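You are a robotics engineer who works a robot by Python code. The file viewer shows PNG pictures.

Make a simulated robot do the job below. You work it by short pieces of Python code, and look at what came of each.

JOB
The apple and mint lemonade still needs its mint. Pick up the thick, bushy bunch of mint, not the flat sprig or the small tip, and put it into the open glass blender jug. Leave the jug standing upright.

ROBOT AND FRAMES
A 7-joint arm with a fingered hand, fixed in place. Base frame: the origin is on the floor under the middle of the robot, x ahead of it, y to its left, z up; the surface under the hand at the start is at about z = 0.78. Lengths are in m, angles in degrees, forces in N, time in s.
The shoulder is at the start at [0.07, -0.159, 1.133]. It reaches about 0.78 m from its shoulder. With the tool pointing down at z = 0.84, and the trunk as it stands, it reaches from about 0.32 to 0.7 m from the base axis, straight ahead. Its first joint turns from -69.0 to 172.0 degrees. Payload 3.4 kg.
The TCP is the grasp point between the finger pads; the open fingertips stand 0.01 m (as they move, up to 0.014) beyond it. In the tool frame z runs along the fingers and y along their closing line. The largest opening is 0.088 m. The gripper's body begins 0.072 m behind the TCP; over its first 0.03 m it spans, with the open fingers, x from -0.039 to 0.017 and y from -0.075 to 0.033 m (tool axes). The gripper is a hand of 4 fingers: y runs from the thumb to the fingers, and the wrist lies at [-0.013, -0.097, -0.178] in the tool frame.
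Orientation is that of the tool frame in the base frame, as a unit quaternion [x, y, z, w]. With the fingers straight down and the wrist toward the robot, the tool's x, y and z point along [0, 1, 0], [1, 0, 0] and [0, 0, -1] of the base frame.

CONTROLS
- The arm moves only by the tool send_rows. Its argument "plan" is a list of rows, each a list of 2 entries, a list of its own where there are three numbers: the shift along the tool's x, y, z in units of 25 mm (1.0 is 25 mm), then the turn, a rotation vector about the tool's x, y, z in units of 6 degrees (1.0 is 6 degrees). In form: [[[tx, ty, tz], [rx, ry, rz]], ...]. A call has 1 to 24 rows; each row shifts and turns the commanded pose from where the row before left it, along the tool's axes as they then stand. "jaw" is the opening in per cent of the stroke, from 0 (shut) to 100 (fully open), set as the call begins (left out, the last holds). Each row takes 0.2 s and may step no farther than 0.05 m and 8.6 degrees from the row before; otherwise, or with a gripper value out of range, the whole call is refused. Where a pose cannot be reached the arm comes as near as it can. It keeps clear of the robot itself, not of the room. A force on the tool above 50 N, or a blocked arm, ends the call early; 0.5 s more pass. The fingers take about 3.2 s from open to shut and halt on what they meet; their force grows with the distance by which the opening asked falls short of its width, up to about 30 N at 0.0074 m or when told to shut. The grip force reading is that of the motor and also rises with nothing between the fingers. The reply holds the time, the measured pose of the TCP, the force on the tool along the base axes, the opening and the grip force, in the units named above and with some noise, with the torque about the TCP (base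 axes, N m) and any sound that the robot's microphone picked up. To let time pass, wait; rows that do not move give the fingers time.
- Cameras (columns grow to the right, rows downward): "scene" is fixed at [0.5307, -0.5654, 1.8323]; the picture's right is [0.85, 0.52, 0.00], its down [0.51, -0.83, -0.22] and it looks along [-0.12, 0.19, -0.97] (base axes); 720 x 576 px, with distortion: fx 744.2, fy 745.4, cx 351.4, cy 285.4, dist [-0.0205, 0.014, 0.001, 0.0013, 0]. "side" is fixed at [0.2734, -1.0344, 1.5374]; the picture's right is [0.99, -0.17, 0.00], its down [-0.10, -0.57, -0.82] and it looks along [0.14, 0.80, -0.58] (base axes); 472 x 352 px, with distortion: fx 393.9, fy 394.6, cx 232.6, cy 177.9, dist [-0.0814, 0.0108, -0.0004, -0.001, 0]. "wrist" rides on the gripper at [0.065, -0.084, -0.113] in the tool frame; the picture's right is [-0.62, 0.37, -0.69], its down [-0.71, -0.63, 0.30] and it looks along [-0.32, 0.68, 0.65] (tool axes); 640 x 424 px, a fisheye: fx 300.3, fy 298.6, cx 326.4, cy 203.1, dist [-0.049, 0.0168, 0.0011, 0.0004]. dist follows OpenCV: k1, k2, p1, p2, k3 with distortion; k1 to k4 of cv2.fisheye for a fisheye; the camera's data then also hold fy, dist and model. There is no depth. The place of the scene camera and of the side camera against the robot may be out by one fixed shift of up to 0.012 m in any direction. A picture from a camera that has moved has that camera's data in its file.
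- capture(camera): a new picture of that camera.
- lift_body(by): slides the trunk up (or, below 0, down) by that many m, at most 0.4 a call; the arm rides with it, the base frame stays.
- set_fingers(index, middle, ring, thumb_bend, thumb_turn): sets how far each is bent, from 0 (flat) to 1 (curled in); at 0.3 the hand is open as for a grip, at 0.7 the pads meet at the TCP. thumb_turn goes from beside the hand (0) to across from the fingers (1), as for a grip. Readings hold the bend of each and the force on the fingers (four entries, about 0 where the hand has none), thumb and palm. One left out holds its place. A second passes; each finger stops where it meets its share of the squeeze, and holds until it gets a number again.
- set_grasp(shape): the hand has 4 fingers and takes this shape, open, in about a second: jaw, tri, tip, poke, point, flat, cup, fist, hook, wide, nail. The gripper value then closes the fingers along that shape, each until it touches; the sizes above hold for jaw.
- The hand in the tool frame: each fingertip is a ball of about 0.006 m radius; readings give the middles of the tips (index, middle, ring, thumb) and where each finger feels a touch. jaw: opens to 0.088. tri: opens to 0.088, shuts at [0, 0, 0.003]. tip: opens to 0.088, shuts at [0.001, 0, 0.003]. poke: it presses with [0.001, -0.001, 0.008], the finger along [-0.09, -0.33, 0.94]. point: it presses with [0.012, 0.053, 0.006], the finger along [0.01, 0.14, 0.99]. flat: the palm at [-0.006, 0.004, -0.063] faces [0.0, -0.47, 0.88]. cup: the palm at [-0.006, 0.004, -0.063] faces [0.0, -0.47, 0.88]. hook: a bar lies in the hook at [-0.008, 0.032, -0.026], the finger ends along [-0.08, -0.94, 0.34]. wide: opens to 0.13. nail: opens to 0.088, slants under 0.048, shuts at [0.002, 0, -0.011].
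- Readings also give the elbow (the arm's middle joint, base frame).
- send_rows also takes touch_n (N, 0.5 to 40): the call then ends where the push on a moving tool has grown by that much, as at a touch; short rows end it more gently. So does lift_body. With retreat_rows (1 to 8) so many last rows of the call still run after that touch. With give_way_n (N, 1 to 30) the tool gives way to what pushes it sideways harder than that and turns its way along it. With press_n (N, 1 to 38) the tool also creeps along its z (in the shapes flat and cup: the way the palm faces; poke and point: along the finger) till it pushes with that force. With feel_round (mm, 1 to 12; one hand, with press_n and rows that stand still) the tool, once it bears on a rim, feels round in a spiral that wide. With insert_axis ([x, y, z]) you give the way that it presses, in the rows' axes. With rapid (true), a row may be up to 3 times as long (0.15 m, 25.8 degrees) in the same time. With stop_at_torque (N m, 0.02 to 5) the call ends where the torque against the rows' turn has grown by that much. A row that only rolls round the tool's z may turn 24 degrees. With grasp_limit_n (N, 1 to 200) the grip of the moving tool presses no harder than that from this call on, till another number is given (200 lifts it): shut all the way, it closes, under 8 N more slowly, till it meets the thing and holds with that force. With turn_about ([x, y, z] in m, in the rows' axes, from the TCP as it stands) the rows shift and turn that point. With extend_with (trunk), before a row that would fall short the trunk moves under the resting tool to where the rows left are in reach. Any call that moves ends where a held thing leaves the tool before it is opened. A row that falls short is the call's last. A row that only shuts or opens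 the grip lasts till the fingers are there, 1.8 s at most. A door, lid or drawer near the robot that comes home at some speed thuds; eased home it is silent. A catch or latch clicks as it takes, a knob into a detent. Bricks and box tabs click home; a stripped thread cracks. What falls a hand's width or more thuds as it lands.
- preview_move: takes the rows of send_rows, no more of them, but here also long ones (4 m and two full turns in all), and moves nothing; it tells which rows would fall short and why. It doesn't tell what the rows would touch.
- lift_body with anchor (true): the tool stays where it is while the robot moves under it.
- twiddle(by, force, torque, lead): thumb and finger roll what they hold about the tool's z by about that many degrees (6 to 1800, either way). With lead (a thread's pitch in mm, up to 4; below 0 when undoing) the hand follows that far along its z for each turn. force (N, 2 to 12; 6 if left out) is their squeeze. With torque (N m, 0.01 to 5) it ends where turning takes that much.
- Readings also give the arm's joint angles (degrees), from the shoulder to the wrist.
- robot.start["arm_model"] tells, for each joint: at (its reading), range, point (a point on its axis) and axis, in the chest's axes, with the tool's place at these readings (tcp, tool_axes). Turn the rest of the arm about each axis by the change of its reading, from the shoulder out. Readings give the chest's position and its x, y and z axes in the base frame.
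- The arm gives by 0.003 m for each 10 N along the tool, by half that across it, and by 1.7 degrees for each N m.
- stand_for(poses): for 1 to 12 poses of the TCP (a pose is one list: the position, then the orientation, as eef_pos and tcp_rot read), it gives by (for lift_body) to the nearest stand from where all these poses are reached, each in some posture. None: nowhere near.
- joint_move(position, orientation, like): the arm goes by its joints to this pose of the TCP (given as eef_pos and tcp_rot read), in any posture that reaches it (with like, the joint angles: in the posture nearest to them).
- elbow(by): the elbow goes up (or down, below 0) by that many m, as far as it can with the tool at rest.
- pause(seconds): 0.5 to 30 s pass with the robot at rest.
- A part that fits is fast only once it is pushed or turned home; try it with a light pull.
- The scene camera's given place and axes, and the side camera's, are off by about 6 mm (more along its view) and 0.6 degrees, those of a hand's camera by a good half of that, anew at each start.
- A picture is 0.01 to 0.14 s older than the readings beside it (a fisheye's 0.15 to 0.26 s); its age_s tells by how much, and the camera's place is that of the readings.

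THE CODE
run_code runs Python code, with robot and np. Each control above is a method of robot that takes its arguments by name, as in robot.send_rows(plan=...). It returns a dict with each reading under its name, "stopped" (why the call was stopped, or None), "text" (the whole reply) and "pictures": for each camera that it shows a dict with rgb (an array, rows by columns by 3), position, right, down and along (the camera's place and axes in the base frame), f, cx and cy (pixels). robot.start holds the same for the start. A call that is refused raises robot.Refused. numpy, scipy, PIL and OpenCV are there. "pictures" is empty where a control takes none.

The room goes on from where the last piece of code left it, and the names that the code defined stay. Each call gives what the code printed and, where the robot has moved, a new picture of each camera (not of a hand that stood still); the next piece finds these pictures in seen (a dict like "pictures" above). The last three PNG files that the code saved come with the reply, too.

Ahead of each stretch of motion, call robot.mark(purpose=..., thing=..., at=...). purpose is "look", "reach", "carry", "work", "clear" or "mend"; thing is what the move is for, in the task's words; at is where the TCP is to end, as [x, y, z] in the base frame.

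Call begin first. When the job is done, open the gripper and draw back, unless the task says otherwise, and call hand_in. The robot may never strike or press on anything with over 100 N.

Request:
begin()

```text
The code runs in /workdir/runs/start0.
time_s: 0.0
eef_pos: [0.513, -0.1966, 1.257]
tcp_rot: [0.707, 0.707, 0.0, 0.0]
wrist_force: [-0.9, 0.0, -0.1]
wrist_torque: [0.02, -0.01, -0.04]
width: 0.0876
grasp_force: 0.0
shape: jaw
bend: [0.3, 0.3, 0.3, 0.3, 0.97]
finger forces: [0.0, 0.1, 0.0, 0.0, 0.1, 0.0]
fingertips: [[0.0043, 0.0488, 0.0022], [-0.0092, 0.0505, 0.003], [-0.0233, 0.0499, 0.0002], [0.0002, -0.0501, 0.0016]]
joint angles: [169.6, 30.1, 25.8, 84.3, -44.7, -63.0, 21.5]
elbow: [0.1423, -0.2901, 1.3737]
trunk travel left (down, up): [-0.756, 0.084]
chest position: [0.0005, -0.0021, 1.1331]
chest axes: [[1.0, 0.0002, -0.0003], [-0.0002, 1.0, 0.0012], [0.0003, -0.0012, 1.0]]
at 0 s; pictures: scene, wrist, side
```

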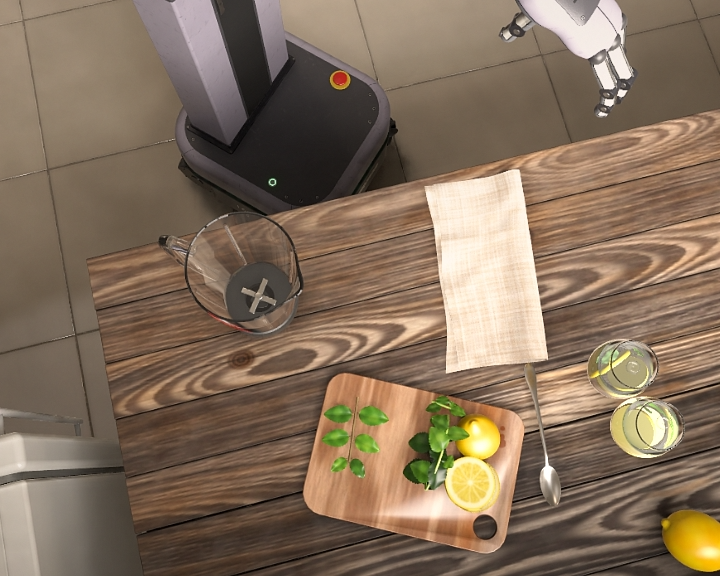

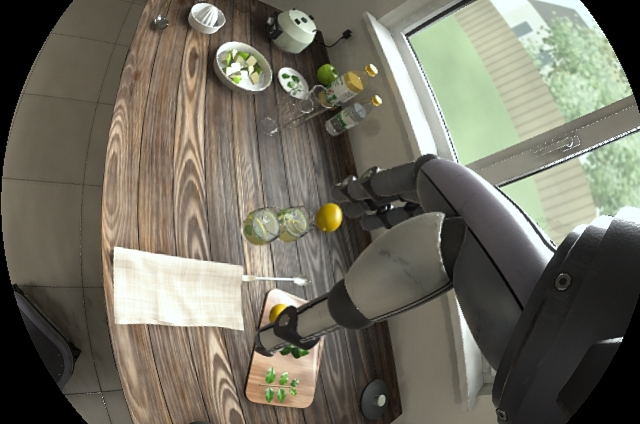

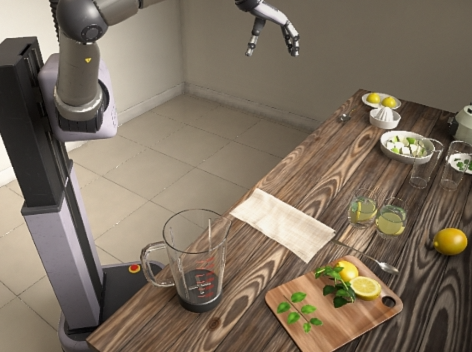

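```python
import cv2, numpy as np
from PIL import Image
print(robot.start.keys())
P=robot.start['pictures']
for k,v in P.items():
    print(k,{a:(b if a!='rgb' else b.shape) for a,b in v.items()})
print(robot.start['arm_model'])
def crop(p,box,s,name):
    im=Image.fromarray(p['rgb']).crop(box); im=im.resize((im.width*s,im.height*s),Image.LANCZOS); im.save(name)
crop(P['scene'],(380,370,530,530),6,'a.png')
crop(P['side'],(295,240,400,325),9,'b.png')
crop(P['wrist'],(220,20,400,160),5,'c.png')
```

```text
dict_keys(['stopped', 'text', 'time_s', 'eef_pos', 'tcp_rot', 'wrist_force', 'wrist_torque', 'width', 'grasp_force', 'shape', 'bend', 'finger forces', 'fingertips', 'joint angles', 'elbow', 'trunk travel left (down, up)', 'chest position', 'chest axes', 'pictures', 'arm_model'])
scene {'position': array([ 0.5307, -0.5654,  1.8323]), 'right': array([0.8542, 0.52  , 0.    ]), 'down': array([ 0.5068, -0.8324, -0.2242]), 'along': array([-0.1166,  0.1915, -0.9745]), 'f': 744.2, 'cx': 351.4, 'cy': 285.4, 'fy': 745.4, 'dist': array([-0.0205,  0.014 ,  0.001 ,  0.0013,  0.    ]), 'model': 'radial', 'age_s': 0.117, 'rgb': (576, 720, 3)}
wrist {'position': array([ 0.4291, -0.1323,  1.37  ]), 'right': array([ 0.3676, -0.621 ,  0.6922]), 'down': array([-0.6301, -0.7138, -0.3057]), 'along': array([ 0.6841, -0.3236, -0.6537]), 'f': 300.3, 'cx': 326.4, 'cy': 203.1, 'fy': 298.6, 'dist': array([-0.049 ,  0.0168,  0.0011,  0.0004]), 'model': 'fisheye', 'age_s': 0.23, 'rgb': (424, 640, 3)}
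side {'position': array([ 0.2734, -1.0344,  1.5374]), 'right': array([ 0.9851, -0.1722,  0.    ]), 'down': array([-0.0996, -0.5698, -0.8157]), 'along': array([ 0.1405,  0.8035, -0.5784]), 'f': 393.9, 'cx': 232.6, 'cy': 177.9, 'fy': 394.6, 'dist': array([-0.0814,  0.0108, -0.0004, -0.001 ,  0.    ]), 'model': 'radial', 'age_s': 0.115, 'rgb': (352, 472, 3)}
{'at': [169.59, 30.12, 25.85, 84.31, -44.68, -63.02, 21.46], 'range': [[-66.0, 170.0], [-23.0, 147.0], [-147.0, 147.0], [2.0, 144.0], [-164.0, 164.0], [-115.0, 115.0], [-172.0, 172.0]], 'point': [[0.0696, -0.0907, 0.0004], [0.0696, -0.1574, 0.0005], [0.0827, -0.1994, 0.0719], [0.1397, -0.2867, 0.2401], [0.229, -0.2715, 0.277], [0.415, -0.2068, 0.3041], [0.4481, -0.2069, 0.2602]], 'axis': [[0.0, -1.0, 0.0012], [0.9836, -0.0002, -0.1803], [0.156, -0.5008, 0.8514], [-0.3474, 0.779, 0.5219], [0.9356, 0.3257, 0.1366], [0.2917, -0.9307, 0.2209], [0.6019, -0.0009, -0.7986]], 'slides': [False, False, False, False, False, False, False], 'tcp': [0.5119, -0.1944, 0.1263], 'tool_axes': [[0.0005, 1.0, -0.0007], [1.0, -0.0005, 0.0001], [0.0001, -0.0007, -1.0]]}
at 0 s; pictures: a.png, b.png, c.png
```

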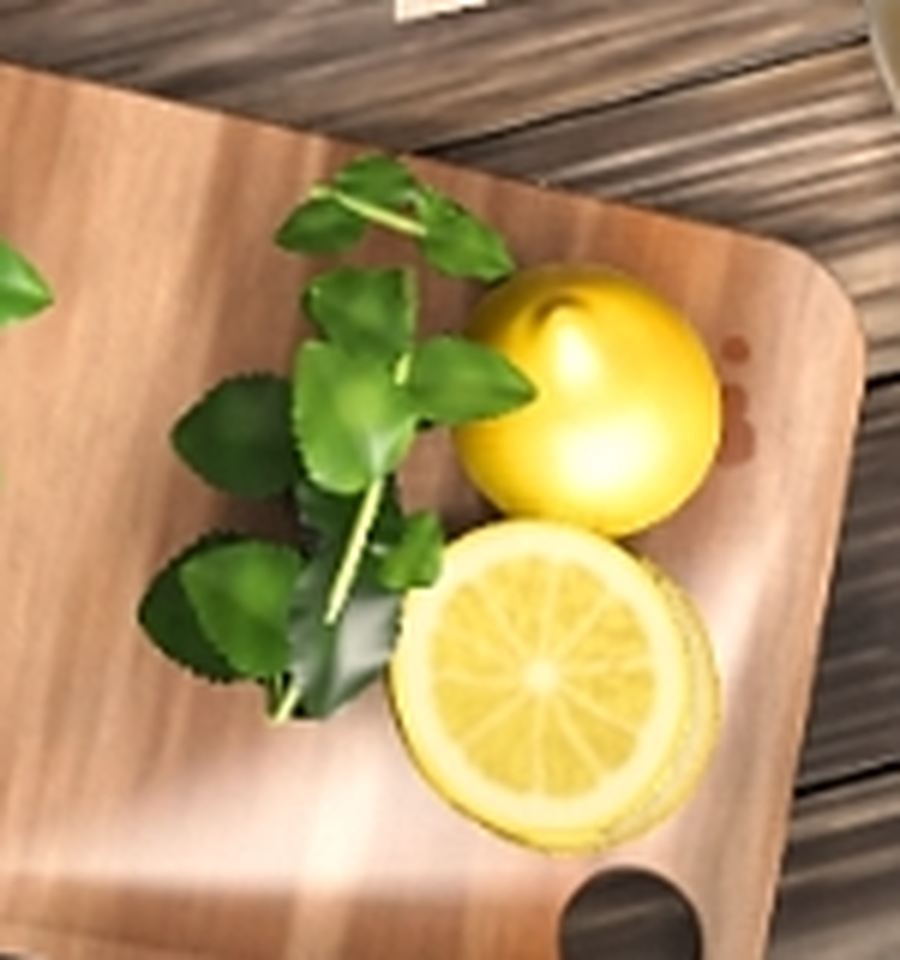

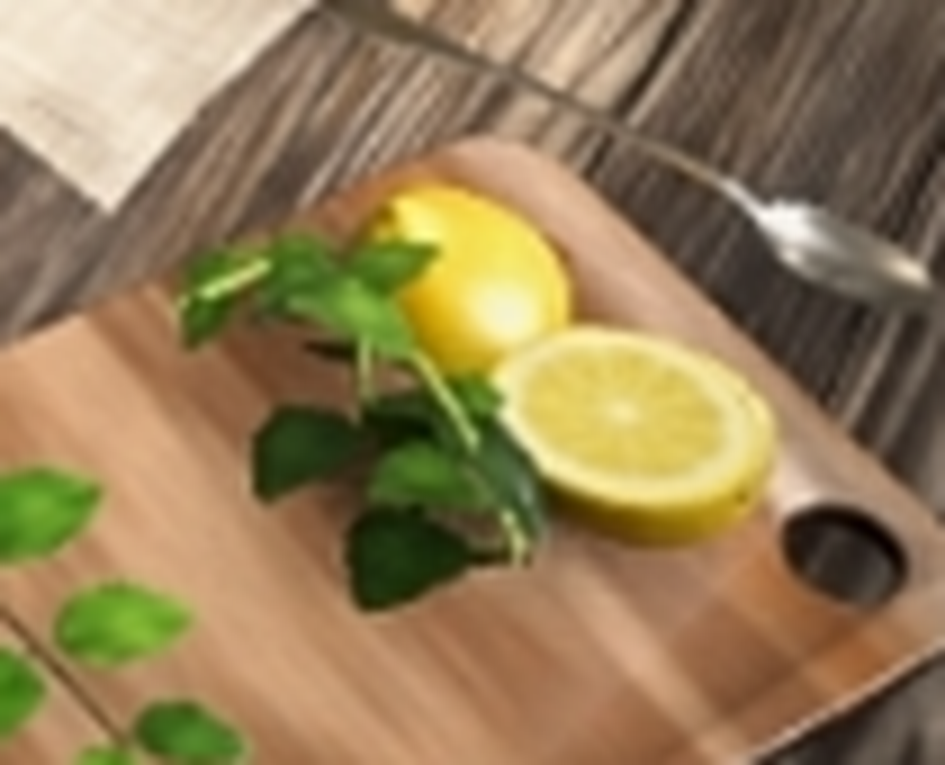

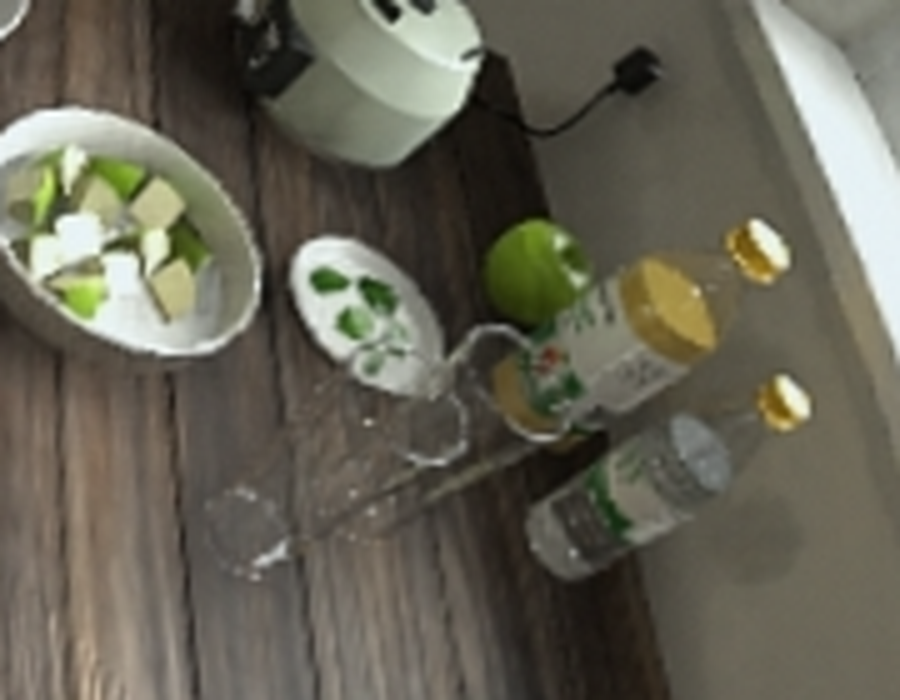

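```python
def Kmat(p): return np.array([[p['f'],0,p['cx']],[0,p.get('fy',p['f']),p['cy']],[0,0,1.]])
def Rm(p): return np.array([p['right'],p['down'],p['along']])
def ray(p,uv):
    a=np.array(uv,float).reshape(1,1,2)
    if p['model']=='fisheye': n=cv2.fisheye.undistortPoints(a,Kmat(p),np.array(p['dist'],float))
    else: n=cv2.undistortPoints(a,Kmat(p),np.array(p['dist'],float))
    d=Rm(p).T@np.array([n[0,0,0],n[0,0,1],1.]); return np.array(p['position']),d/np.linalg.norm(d)
def onz(p,uv,z):
    o,d=ray(p,uv); return o+d*(z-o[2])/d[2]
def proj(p,X):
    X=np.array(X,float).reshape(-1,3); c=(X-p['position'])@Rm(p).T
    if p['model']=='fisheye': u,_=cv2.fisheye.projectPoints(c.reshape(-1,1,3),np.zeros(3),np.zeros(3),Kmat(p),np.array(p['dist'],float))
    else: u,_=cv2.projectPoints(c,np.zeros(3),np.zeros(3),Kmat(p),np.array(p['dist'],float))
    return u.reshape(-1,2)
def tri(obs):
    A=np.zeros((3,3));b=np.zeros(3);R=[]
    for p,uv in obs:
        o,d=ray(p,uv);M=np.eye(3)-np.outer(d,d);A+=M;b+=M@o;R.append((o,M))
    X=np.linalg.solve(A,b); return X.round(4),[round(float(np.linalg.norm(M@(X-o))),4) for o,M in R]
# averaged pictures
def avg(cam,n=8):
    L=[robot.capture(camera=cam)['pictures'][cam] for i in range(n)]
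    p=dict(L[-1]); p['rgb']=np.mean([l['rgb'].astype(float) for l in L],0).round().astype(np.uint8); return p
S=avg('scene');D=avg('side');W0=avg('wrist')
def sa(x,y): return (380+x/6-.5,370+y/6-.5)
def sb(x,y): return (295+x/9-.5,240+y/9-.5)
for n,a,b in [('lemon ctr',(545,675),(622,412)),('lemon nip',(565,310),(390,208)),('stem base',(278,720),(520,562)),('stem mid end',(330,622),(472,445)),('stem mid up',(378,482),(415,352)),('tip stem a',(318,190),(185,300)),('tip stem b',(422,230),(268,265)),('hole',(630,940),(843,552)),('leaf tip R',(538,393),(440,248)),('dark leaf1',(172,438),(255,490)),('dark leaf2',(138,615),(362,607)),('leaf3',(182,570),(368,495))]:
    print(n,tri([(S,sa(*a)),(D,sb(*b))]))
crop(S,(140,190,330,350),5,'a.png')
crop(D,(125,195,250,325),7,'b.png')
crop(W0,(235,280,335,415),7,'c.png')
```

```text
lemon ctr (array([ 0.6779, -0.5091,  0.8159]), [0.0045, 0.0045])
lemon nip (array([ 0.6415, -0.4385,  0.824 ]), [0.0051, 0.0051])
stem base (array([ 0.6325, -0.548 ,  0.816 ]), [0.0044, 0.0044])
stem mid end (array([ 0.6288, -0.5238,  0.8317]), [0.006, 0.006])
stem mid up (array([ 0.6241, -0.4934,  0.833 ]), [0.0045, 0.0045])
tip stem a (array([ 0.5834, -0.4424,  0.8041]), [0.004, 0.004])
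tip stem b (array([ 0.6078, -0.4385,  0.8086]), [0.004, 0.004])
hole (array([ 0.7251, -0.548 ,  0.7965]), [0.0041, 0.0041])
leaf tip R (array([ 0.6455, -0.4585,  0.8295]), [0.004, 0.004])
dark leaf1 (array([ 0.5814, -0.5067,  0.8041]), [0.0056, 0.0056])
dark leaf2 (array([ 0.5953, -0.5443,  0.8024]), [0.0049, 0.0049])
leaf3 (array([ 0.597 , -0.5317,  0.83  ]), [0.0047, 0.0047])
at 0 s; pictures: a.png, b.png, c.png
```

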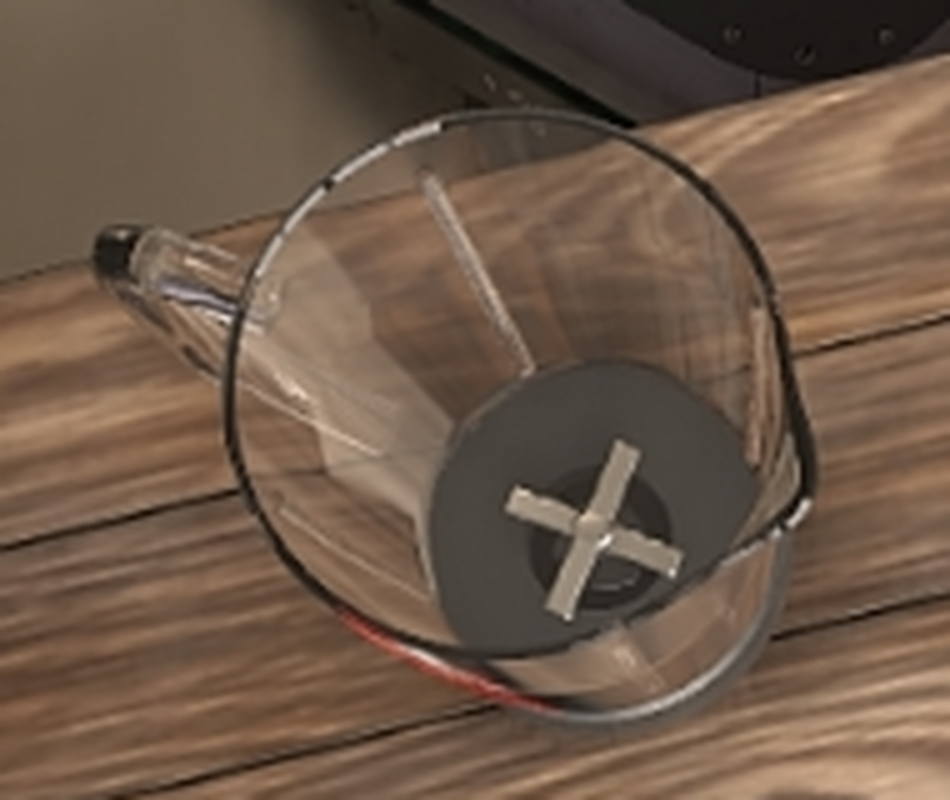

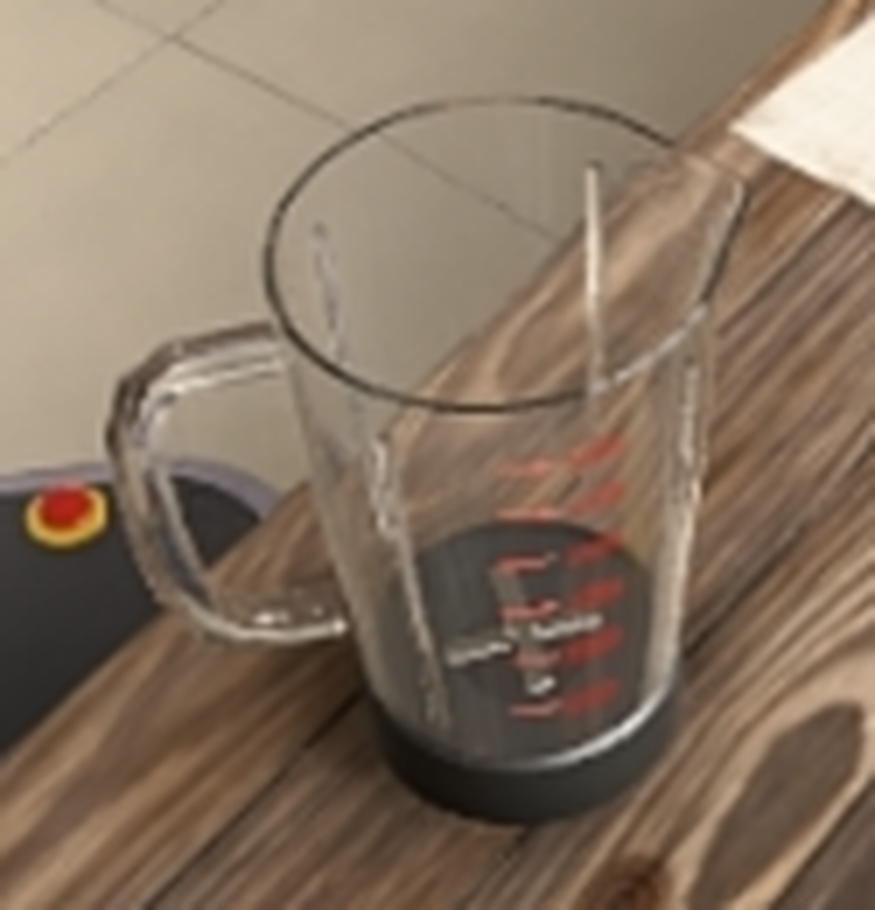

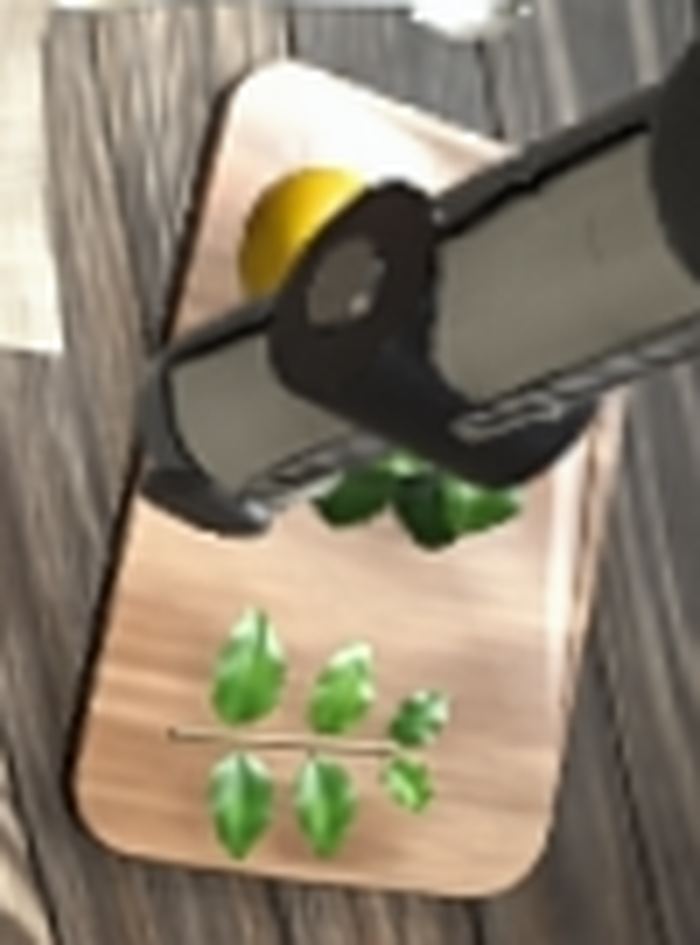

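```python
def crop(p,box,s,name,g=1.0):
    a=(255*(p['rgb']/255.)**g).astype(np.uint8)
    im=Image.fromarray(a).crop(box); im=im.resize((im.width*s,im.height*s),Image.BICUBIC); im.save(name); return im
crop(S,(395,385,505,520),8,'a.png',0.7)
crop(D,(305,250,390,315),12,'b.png',0.7)
from scipy.spatial.transform import Rotation as Rot
st=robot.start
R0=Rot.from_quat(st['tcp_rot']).as_matrix();p0=np.array(st['eef_pos'])
tips=p0+np.array(st['fingertips'])@R0.T
print(proj(S,tips),proj(D,tips),proj(W0,tips))
from PIL import ImageDraw
def mk(p,box,s,pts,g=1.0):
    im=crop(p,box,s,'t.jpg',g);d=ImageDraw.Draw(im)
    for u in proj(p,pts):
        x,y=(u[0]+.5-box[0])*s,(u[1]+.5-box[1])*s; d.ellipse((x-3,y-3,x+3,y+3),fill='red')
    return im
a=mk(S,(485,0,655,130),6,tips);b=mk(D,(225,0,310,65),12,tips)
c=Image.new('RGB',(1020,1560));c.paste(a,(0,0));c.paste(b,(0,780));c.save('c.png')
```

```text
[[611.11380258  90.70180182]
 [605.41715094 104.54116396]
 [598.30019144 115.82422221]
 [506.68414224  39.41233309]] [[294.14354342  54.54269706]
 [296.66017337  56.76201212]
 [298.46789608  57.57211857]
 [251.75149271  57.04967134]] [[336.58925285 194.14169114]
 [349.47440512 208.13866995]
 [365.16123289 222.6963489 ]
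 [264.48543039 338.27082524]]
at 0 s; pictures: a.png, b.png, c.png
```

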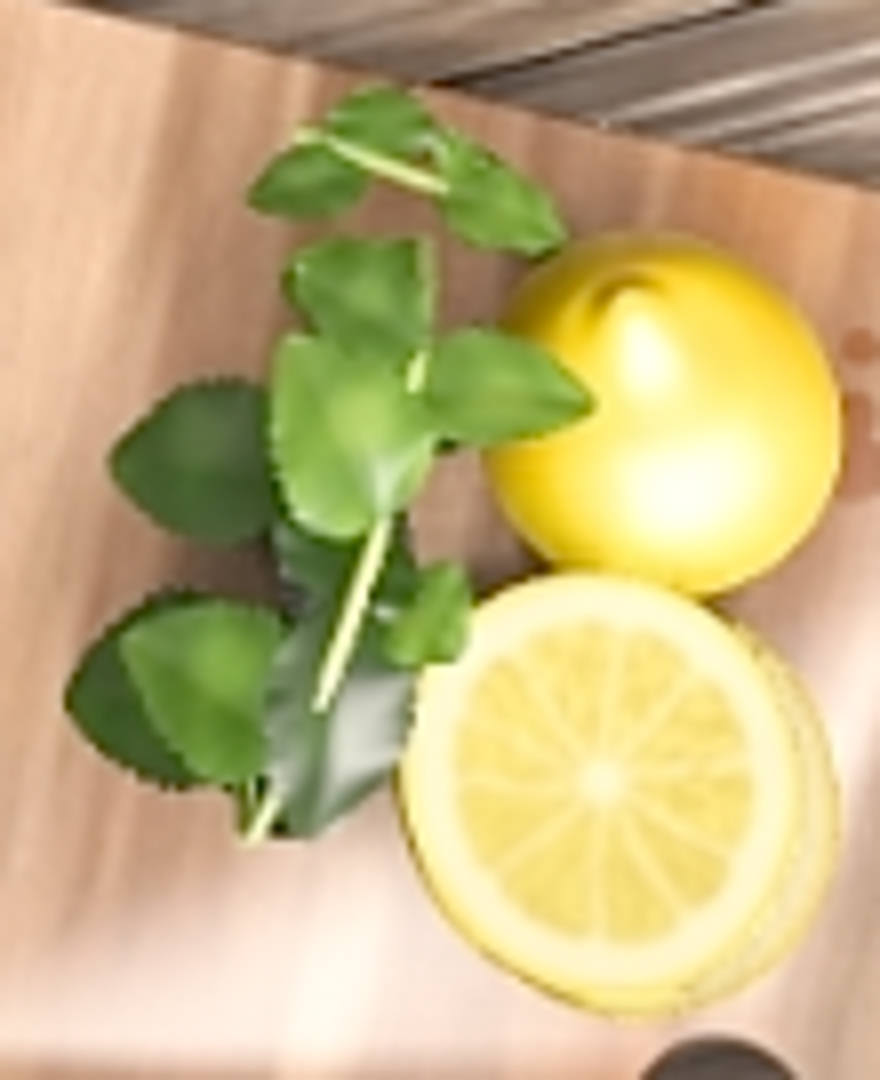

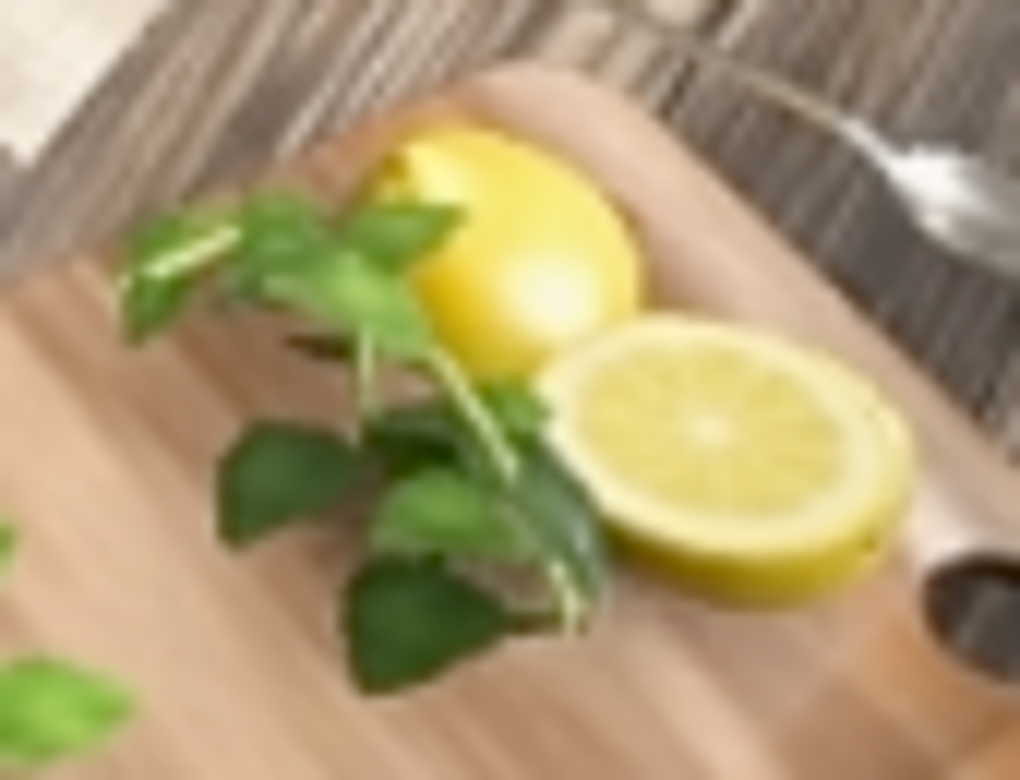

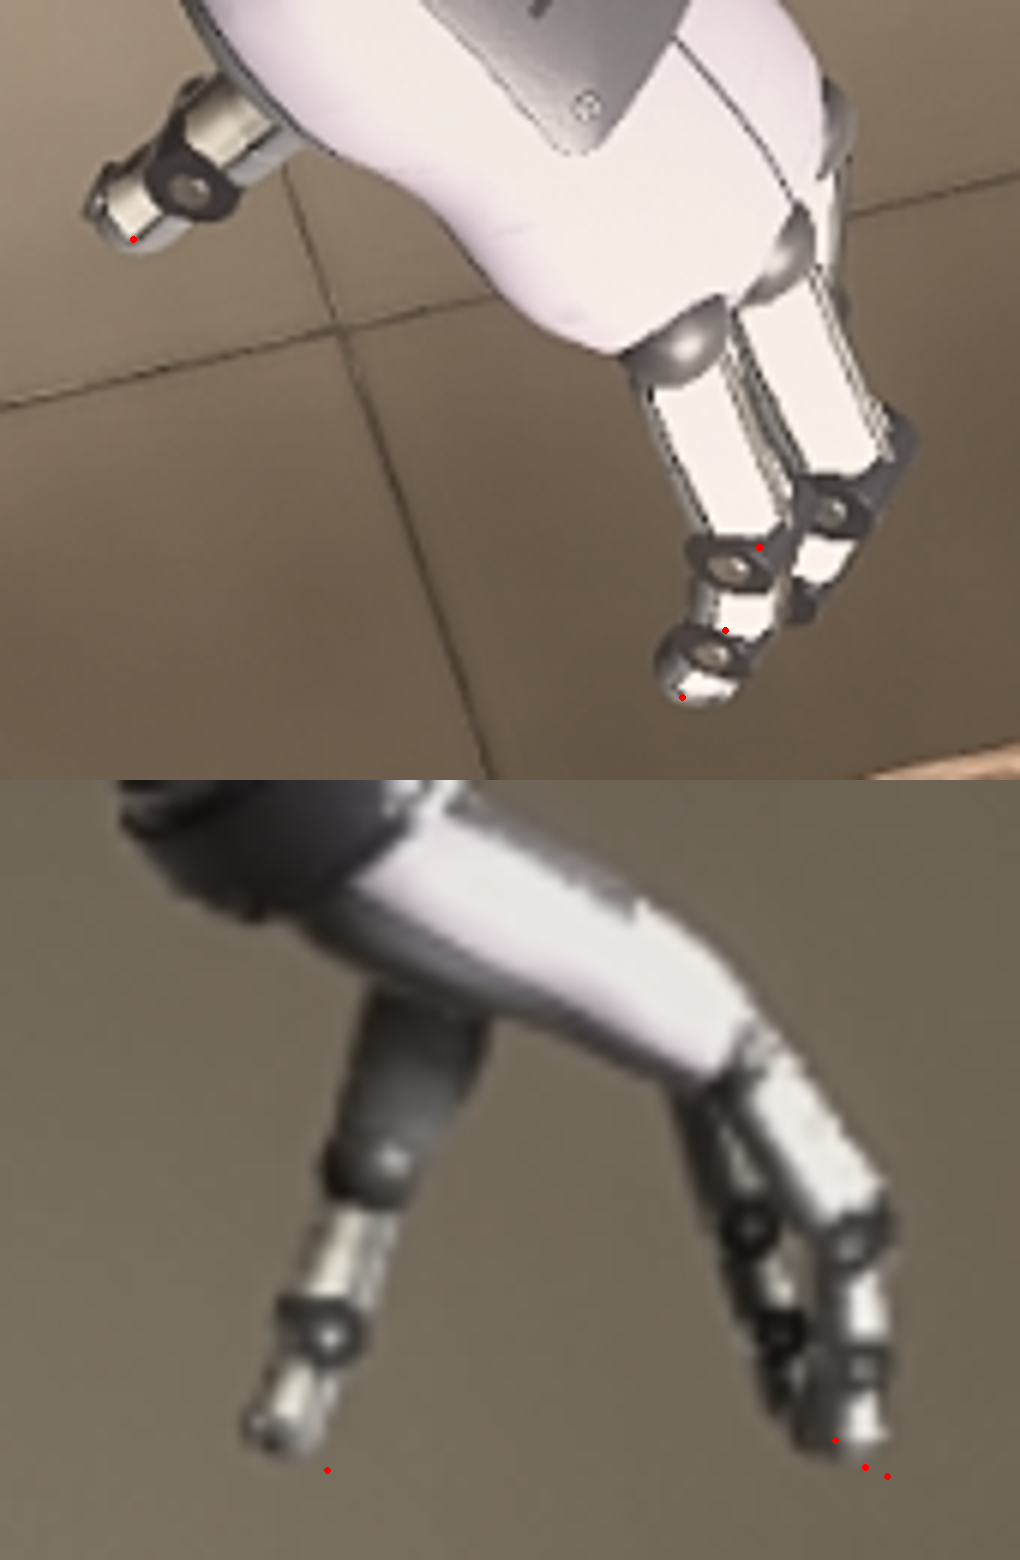

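```python
from scipy.optimize import least_squares
def ortho(p,x0,x1,y0,y1,z,res=0.001):
    xs=np.arange(x0,x1,res);ys=np.arange(y1,y0,-res)
    X,Y=np.meshgrid(xs,ys);u=proj(p,np.c_[X.ravel(),Y.ravel(),np.full(X.size,z)]).astype(np.float32)
    return cv2.remap(p['rgb'],u[:,0].reshape(X.shape),u[:,1].reshape(X.shape),cv2.INTER_CUBIC)
box=(0.15,0.95,-0.75,-0.05)
for n,p in zip('abc',(S,D,W0)): Image.fromarray(ortho(p,*box,0.78)).save(n+'.png')
rs=[(140+x/5-.5,190+y/5-.5) for x,y in [(228,400),(250,285),(328,185),(440,125),(520,112),(620,132),(705,188),(245,495),(290,570),(350,618),(430,650),(500,656)]]
rd=[(125+x/7-.5,195+y/7-.5) for x,y in [(268,265),(290,195),(350,138),(430,106),(510,98),(600,113),(290,335),(350,380),(420,402),(490,407),(560,398)]]
def fitrim(S,D):
    def f(q):
        return [np.linalg.norm(onz(p,u,q[2])[:2]-q[:2])-q[3] for p,L in((S,rs),(D,rd)) for u in L]
    r=least_squares(f,[0.33,-0.45,0.98,0.06]);return r.x,np.abs(r.fun).max()
print(fitrim(S,D))
print('blade',tri([(S,(140+595/5,190+530/5)),(D,(125+525/7,195+635/7))]))
print('spout',tri([(S,(140+808/5,190+505/5)),(D,(125+745/7,195+185/7))]))
```

```text
(array([ 0.30474043, -0.44770454,  0.9976388 ,  0.06510278]), np.float64(0.004950394530244061))
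blade (array([ 0.3042, -0.445 ,  0.8195]), [0.0033, 0.0033])
spout (array([ 0.3803, -0.4344,  0.9938]), [0.0046, 0.0046])
at 0 s; pictures: a.png, b.png, c.png
```

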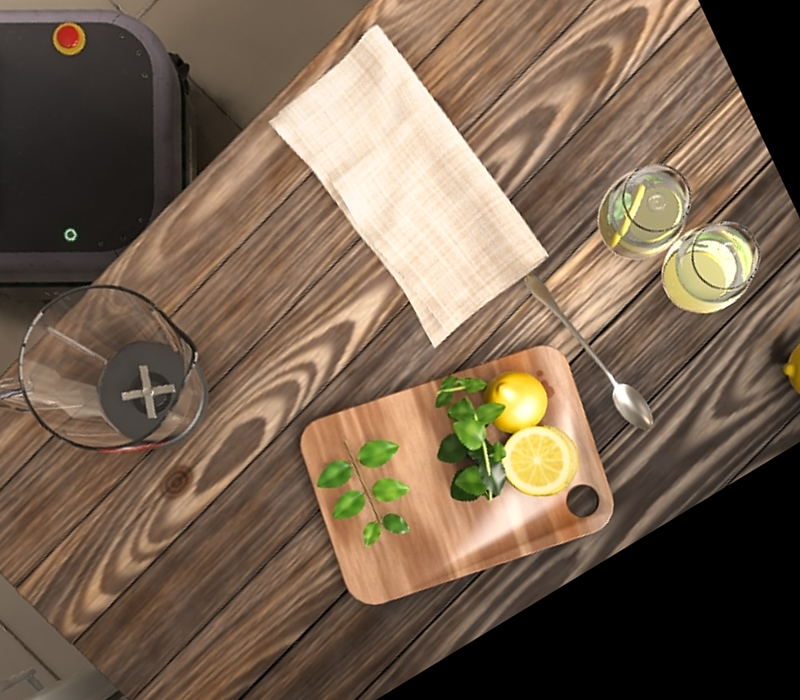

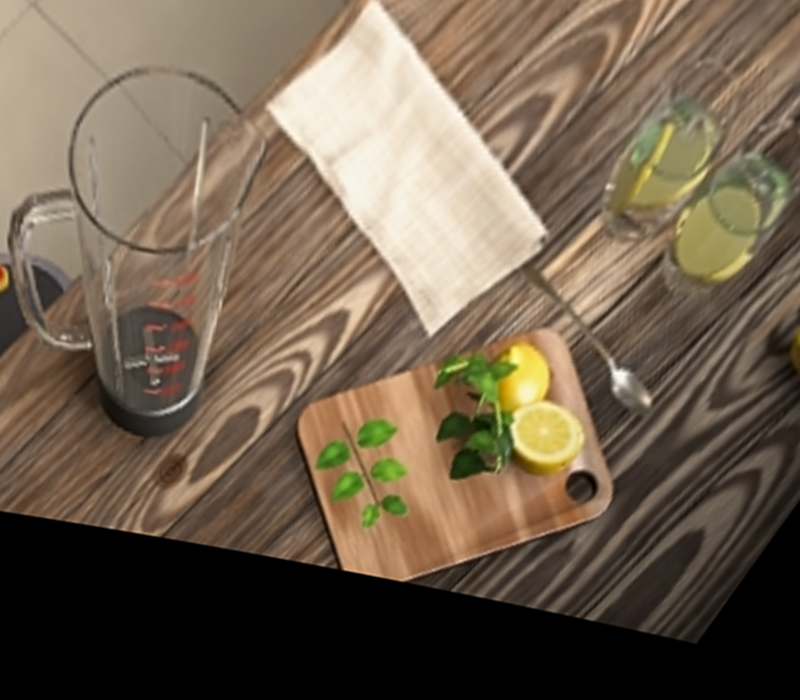

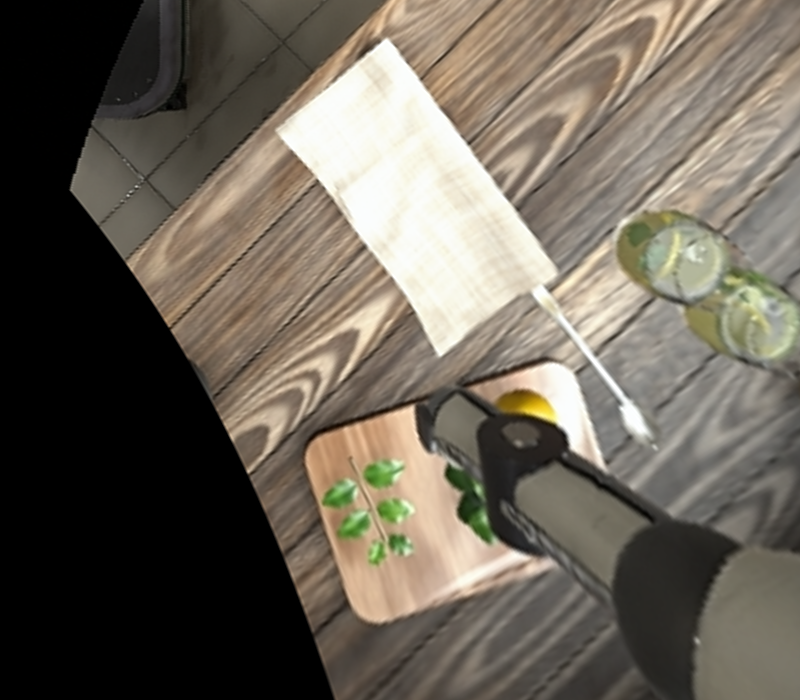

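```python
def o2u(p,xy): return proj(p,[0.15+xy[0]*.001,-0.05-xy[1]*.001,0.78])[0]
man=[((377,25),(373,1),(386,39)),((270,122),(267,106),(276,131)),((435,346),(431,334),(440,356)),((548,258),(546,233),(557,275)),
((344,440),(344,422),(351,457)),((378,453),(377,433),(384,472)),((335,474),(333,454),(341,493)),((390,490),(388,470),(396,510)),((349,504),(347,485),(354,524)),((396,524),(395,505),(401,546)),((372,533),(371,516),(377,553)),((178,481),(173,468),None),((583,501),(581,486),None)]
tracks=[]
for m in man:
    tracks.append({k:o2u(p,u) for k,p,u in zip(('S','D','W0'),(S,D,W0),m) if u is not None})
tracks.append({'S':sa(545,675),'D':sb(622,412)})
tracks.append({'S':(339.5,78.5),'D':(125+66/7-.5,195+507/7-.5)})
known=[('S',(485+135/6-.5,222/6-.5),tips[3]),('S',(485+685/6-.5,668/6-.5),tips[2]),('D',(225+292/12-.5,(1432-780)/12-.5),tips[3]),('D',(225+852/12-.5,(1437-780)/12-.5),tips[2])]
cams={'S':S,'D':D,'W0':W0}
def adj(p,t,r,local=False):
    q=dict(p);R=Rm(p)
    q['position']=np.array(p['position'])+(R.T@t if local else t)
    R2=Rot.from_rotvec(r).as_matrix()@R
    q['right'],q['down'],q['along']=R2;return q
def mkc(x,cams):
    return {k:(adj(p,x[0:3]+x[18:21],x[3:6]) if k[0]=='S' else adj(p,x[6:9]+x[18:21],x[9:12]) if k[0]=='D' else adj(p,x[12:15],x[15:18],True)) for k,p in cams.items()}
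def ba(cams,tracks,known):
    X0=np.array([tri([(cams[k],u) for k,u in t.items()])[0] for t in tracks])
    sig=np.r_[[.005]*3,[.007]*3,[.005]*3,[.007]*3,[.0025]*3,[.004]*3,[.006]*3]
    def f(x):
        C=mkc(x,cams);X=x[21:].reshape(-1,3);r=[x[:21]/sig]
        for k in C:
            idx=[i for i,t in enumerate(tracks) if k in t]
            if idx: r.append(((proj(C[k],X[idx])-np.array([tracks[i][k] for i in idx]))/0.6).ravel())
        for k,u,Pt in known: r.append((proj(C[k],Pt)[0]-u)/(2.5 if k[0]=='S' else 1.0))
        return np.concatenate(r)
    r=least_squares(f,np.r_[np.zeros(21),X0.ravel()],loss='soft_l1',x_scale=0.005)
    return r.x[:21],r.x[21:].reshape(-1,3),r
xc,X,r=ba(cams,tracks,known);print(xc.round(4));print(X.round(4));print(np.abs(r.fun).max(),r.fun[-8:].round(1))
C=mkc(xc,cams);print(fitrim(C['S'],C['D']))
pts=[('lemon ctr',(545,675),(622,412)),('lemon nip',(565,310),(390,208)),('stem base',(278,720),(520,562)),('stem mid end',(330,622),(472,445)),('stem mid up',(378,482),(415,352)),('tip stem a',(318,190),(185,300)),('tip stem b',(422,230),(268,265)),('hole',(630,940),(843,552)),('leaf tip R',(538,393),(440,248)),('dark leaf1',(172,438),(255,490)),('dark leaf2',(138,615),(362,607)),('leaf3',(182,570),(368,495))]
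for n,a,b in pts: print(n,tri([(C['S'],sa(*a)),(C['D'],sb(*b))]))
def ori(yaw=0,roll=0,pitch=0):
    B=np.array([[0,1,0],[1,0,0],[0,0,-1.]])
    return Rot.from_euler('z',yaw,degrees=True).as_matrix()@B@Rot.from_euler('y',-roll,degrees=True).as_matrix()@Rot.from_euler('x',-pitch,degrees=True).as_matrix()
for a in [(0,0,0),(10,0,0),(10,15,0),(0,15,0),(5,20,0),(10,25,0),(5,20,10),(5,15,15),(-10,10,0)]:
    R=ori(*a);print(a,R[:,2].round(2),robot.stand_for(poses=[[0.62,-0.5,0.812]+list(map(float,Rot.from_matrix(R).as_quat()))])['text'])
```

```text
[-0.001   0.0012 -0.0011  0.0019  0.0004 -0.0046  0.0014 -0.0019 -0.0005
  0.0036 -0.0066  0.0018 -0.0017  0.0007 -0.0011 -0.0002  0.0048  0.
  0.0005 -0.0008 -0.0024]
[[ 0.5284 -0.087   0.7965]
 [ 0.4224 -0.1778  0.787 ]
 [ 0.5847 -0.3997  0.7853]
 [ 0.6943 -0.3156  0.7984]
 [ 0.4949 -0.4933  0.7955]
 [ 0.5275 -0.5062  0.7976]
 [ 0.4853 -0.5265  0.7976]
 [ 0.5389 -0.5424  0.7979]
 [ 0.4987 -0.5561  0.7974]
 [ 0.5446 -0.5761  0.7984]
 [ 0.5214 -0.5849  0.7961]
 [ 0.3296 -0.5325  0.7873]
 [ 0.7293 -0.5541  0.7923]
 [ 0.6815 -0.514   0.8115]
 [ 0.069   0.1428  0.2667]]
1.8945161280831257 [ 0.  -0.4  0.4  0.5 -0.5  0.1 -0.5  0.3]
(array([ 0.30715525, -0.44801229,  0.98866957,  0.06515459]), np.float64(0.0008985168121807691))
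lemon ctr (array([ 0.6816, -0.5141,  0.8116]), [0.0002, 0.0002])
lemon nip (array([ 0.6456, -0.4431,  0.8192]), [0.0003, 0.0003])
stem base (array([ 0.6361, -0.5529,  0.8117]), [0.0004, 0.0004])
stem mid end (array([ 0.6324, -0.5285,  0.8272]), [0.0013, 0.0013])
stem mid up (array([ 0.6279, -0.498 ,  0.8284]), [0.0002, 0.0002])
tip stem a (array([ 0.5875, -0.4468,  0.799 ]), [0.0008, 0.0008])
tip stem b (array([ 0.6119, -0.4429,  0.8036]), [0.0008, 0.0008])
hole (array([ 0.7286, -0.5534,  0.7927]), [0.0007, 0.0007])
leaf tip R (array([ 0.6495, -0.4632,  0.8248]), [0.0007, 0.0007])
dark leaf1 (array([ 0.5853, -0.5111,  0.7992]), [0.0008, 0.0008])
dark leaf2 (array([ 0.5989, -0.5489,  0.7979]), [0.0001, 0.0001])
leaf3 (array([ 0.6006, -0.5362,  0.8254]), [0.0, 0.0])
(0, 0, 0) [ 0.  0. -1.] by: None
(10, 0, 0) [ 0.  0. -1.] by: None
(10, 15, 0) [ 0.04 -0.25 -0.97] by: None
(0, 15, 0) [ 0.   -0.26 -0.97] by: None
(5, 20, 0) [ 0.03 -0.34 -0.94] by: -0.1
(10, 25, 0) [ 0.07 -0.42 -0.91] by: -0.1
(5, 20, 10) [ 0.2  -0.32 -0.93] by: -0.1
(5, 15, 15) [ 0.28 -0.23 -0.93] by: -0.2
(-10, 10, 0) [-0.03 -0.17 -0.98] by: None
at 0 s; pictures: scene, wrist, side
```

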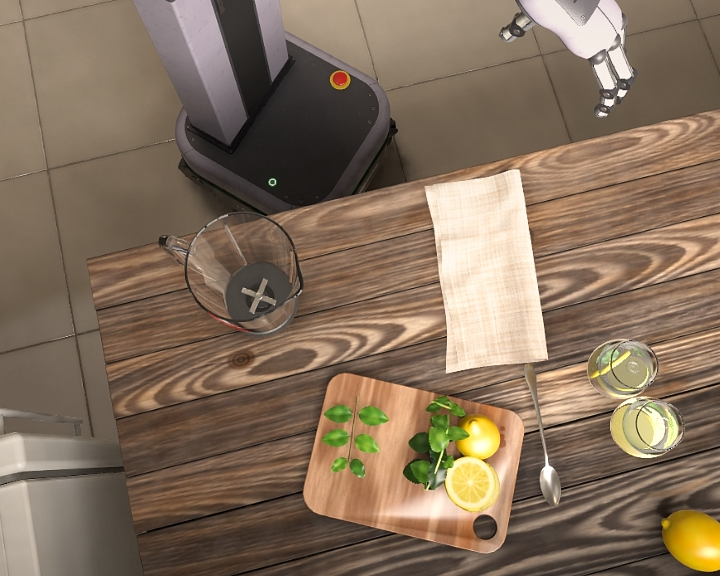

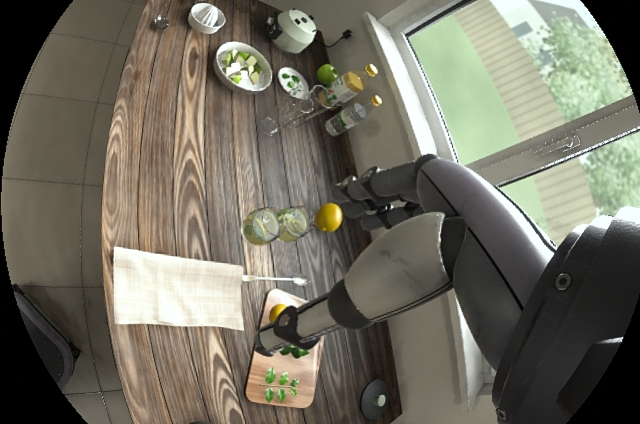

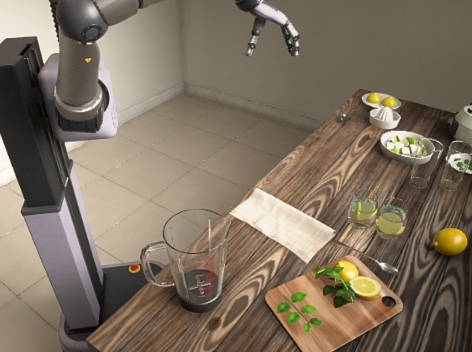

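```python
AM=st['arm_model'];q0=np.array(AM['at']);PT=np.array(AM['point']);AX=np.array(AM['axis']);AX/=np.linalg.norm(AX,axis=1)[:,None]
RNG=np.array(AM['range']);chest=np.array(st['chest position']);CA=np.array(st['chest axes']).T
def fk(q,dz=0):
    R=np.eye(3);t=np.zeros(3);J=[]
    for i in range(7):
        J.append(R@PT[i]+t)
        Ri=Rot.from_rotvec(AX[i]*np.radians(q[i]-q0[i])).as_matrix()
        t=R@(PT[i]-Ri@PT[i])+t;R=R@Ri
    c=chest+[0,0,dz]
    return CA@(R@np.array(AM['tcp'])+t)+c,CA@R@np.array(AM['tool_axes']).T,np.array(J)@CA.T+c
print(fk(q0))
def ik(p,R,qs,dz=0,w=1e-4):
    def f(q):
        a,b,_=fk(q,dz);return np.r_[a-p,0.2*Rot.from_matrix(b@R.T).as_rotvec(),w*np.radians(q-qs)]
    r=least_squares(f,np.clip(qs,RNG[:,0]+.01,RNG[:,1]-.01),bounds=(RNG[:,0],RNG[:,1]));return r.x,np.linalg.norm(r.fun[:6])
JUG=np.array([0.307,-0.448,0.989])
th=np.linspace(0,2*np.pi,48);RIM=np.r_[JUG+0.066*np.c_[np.cos(th),np.sin(th),0*th],[[0.384,-0.436,0.989]]]
RIM=np.r_[RIM,RIM-[0,0,.04]]
def clear(J):
    L=np.concatenate([np.linspace(J[i],J[i+1],12) for i in range(1,6)])
    return np.linalg.norm(L[:,None]-RIM[None],axis=2).min()
from scipy.spatial.transform import Slerp
def simpath(way,qs,dz=0,n=10):
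    out=[]
    for (pa,Ra),(pb,Rb) in zip(way[:-1],way[1:]):
        sl=Slerp([0,1],Rot.from_matrix([Ra,Rb]))
        for s in np.linspace(0,1,n+1)[1:]:
            qs,e=ik(pa+(pb-pa)*s,sl(s).as_matrix(),qs,dz,w=3e-3);out.append((qs,e,clear(fk(qs,dz)[2])))
    return out
G=np.array([0.62,-0.505,0.808])
for a in [(10,20,0),(5,20,10),(10,25,10),(10,30,0),(10,30,10),(0,20,10),(0,25,15),(10,20,20),(0,15,20),(0,10,30),(-10,15,15)]:
    R=ori(*a);o=simpath([(p0,R0),(G+[0,0,.12],R),(G,R)],q0,n=6);q,e,c=o[-1];J=fk(q)[2]
    print(a,q.round(0),round(e,4),'clear',round(c,3),'elbow',J[3].round(3),'wrist',J[5].round(3))
```

```text
(array([ 0.51247677, -0.19654918,  1.25901315]), array([[ 2.99790000e-04,  1.00000013e+00, -1.99860000e-04],
       [ 1.00000094e+00, -3.00120000e-04,  5.00020000e-04],
       [ 4.99850000e-04, -2.00600000e-04, -1.00000087e+00]]), array([[ 0.07011826, -0.09278656,  1.13337028],
       [ 0.07013163, -0.15948668,  1.13339024],
       [ 0.08326145, -0.20156974,  1.20473591],
       [ 0.14032937, -0.28906018,  1.37281405],
       [ 0.2296374 , -0.2738866 ,  1.4097055 ],
       [ 0.41563259, -0.20918192,  1.43682734],
       [ 0.44871944, -0.20922262,  1.39291729]]))
(10, 20, 0) [ 83.  46.  50.  31. -37. -24. -51.] 0.0001 clear 0.053 elbow [ 0.275 -0.347  1.09 ] wrist [ 0.516 -0.474  0.979]
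(5, 20, 10) [ 82.  55.  58.  44. -46. -11. -46.] 0.0001 clear 0.032 elbow [ 0.248 -0.374  1.093] wrist [ 0.491 -0.474  0.961]
(10, 25, 10) [ 80.  56.  62.  46. -48.  -9. -53.] 0.0001 clear 0.026 elbow [ 0.242 -0.378  1.09 ] wrist [ 0.486 -0.472  0.957]
(10, 30, 0) [ 93.  45.  30.  45. -63.  -9. -17.] 0.0001 clear 0.063 elbow [ 0.278 -0.348  1.119] wrist [ 0.511 -0.445  0.968]
(10, 30, 10) [ 89.  54.  43.  50. -75.  -1. -18.] 0.0003 clear 0.029 elbow [ 0.251 -0.373  1.108] wrist [ 0.484 -0.459  0.951]
(0, 20, 10) [ 88.  52.  43.  46. -59.  -7. -19.] 0.0001 clear 0.039 elbow [ 0.257 -0.368  1.107] wrist [ 0.494 -0.463  0.961]
(0, 25, 15) [  82.   57.   58.   52. -144.   -7.   50.] 0.0001 clear 0.017 elbow [ 0.238 -0.382  1.095] wrist [ 0.48  -0.454  0.946]
(10, 20, 20) [ 63.  59.  92.  42. -20. -16. -94.] 0.0 clear 0.006 elbow [ 0.221 -0.384  1.056] wrist [ 0.465 -0.498  0.938]
(0, 15, 20) [ 65.  60.  87.  47. -47.  -8. -56.] 0.0001 clear 0.002 elbow [ 0.219 -0.388  1.064] wrist [ 0.468 -0.482  0.941]
(0, 10, 30) [ 87.  48.  18.  43. -81.  32.  32.] 0.0 clear 0.009 elbow [ 0.261 -0.363  1.096] wrist [ 0.447 -0.499  0.914]
(-10, 15, 15) [ 98.  36.  -2.  50. -59.  12.  29.] 0.0 clear 0.058 elbow [ 0.297 -0.325  1.135] wrist [ 0.487 -0.455  0.953]
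at 0 s; pictures: none, as the robot has not moved
```

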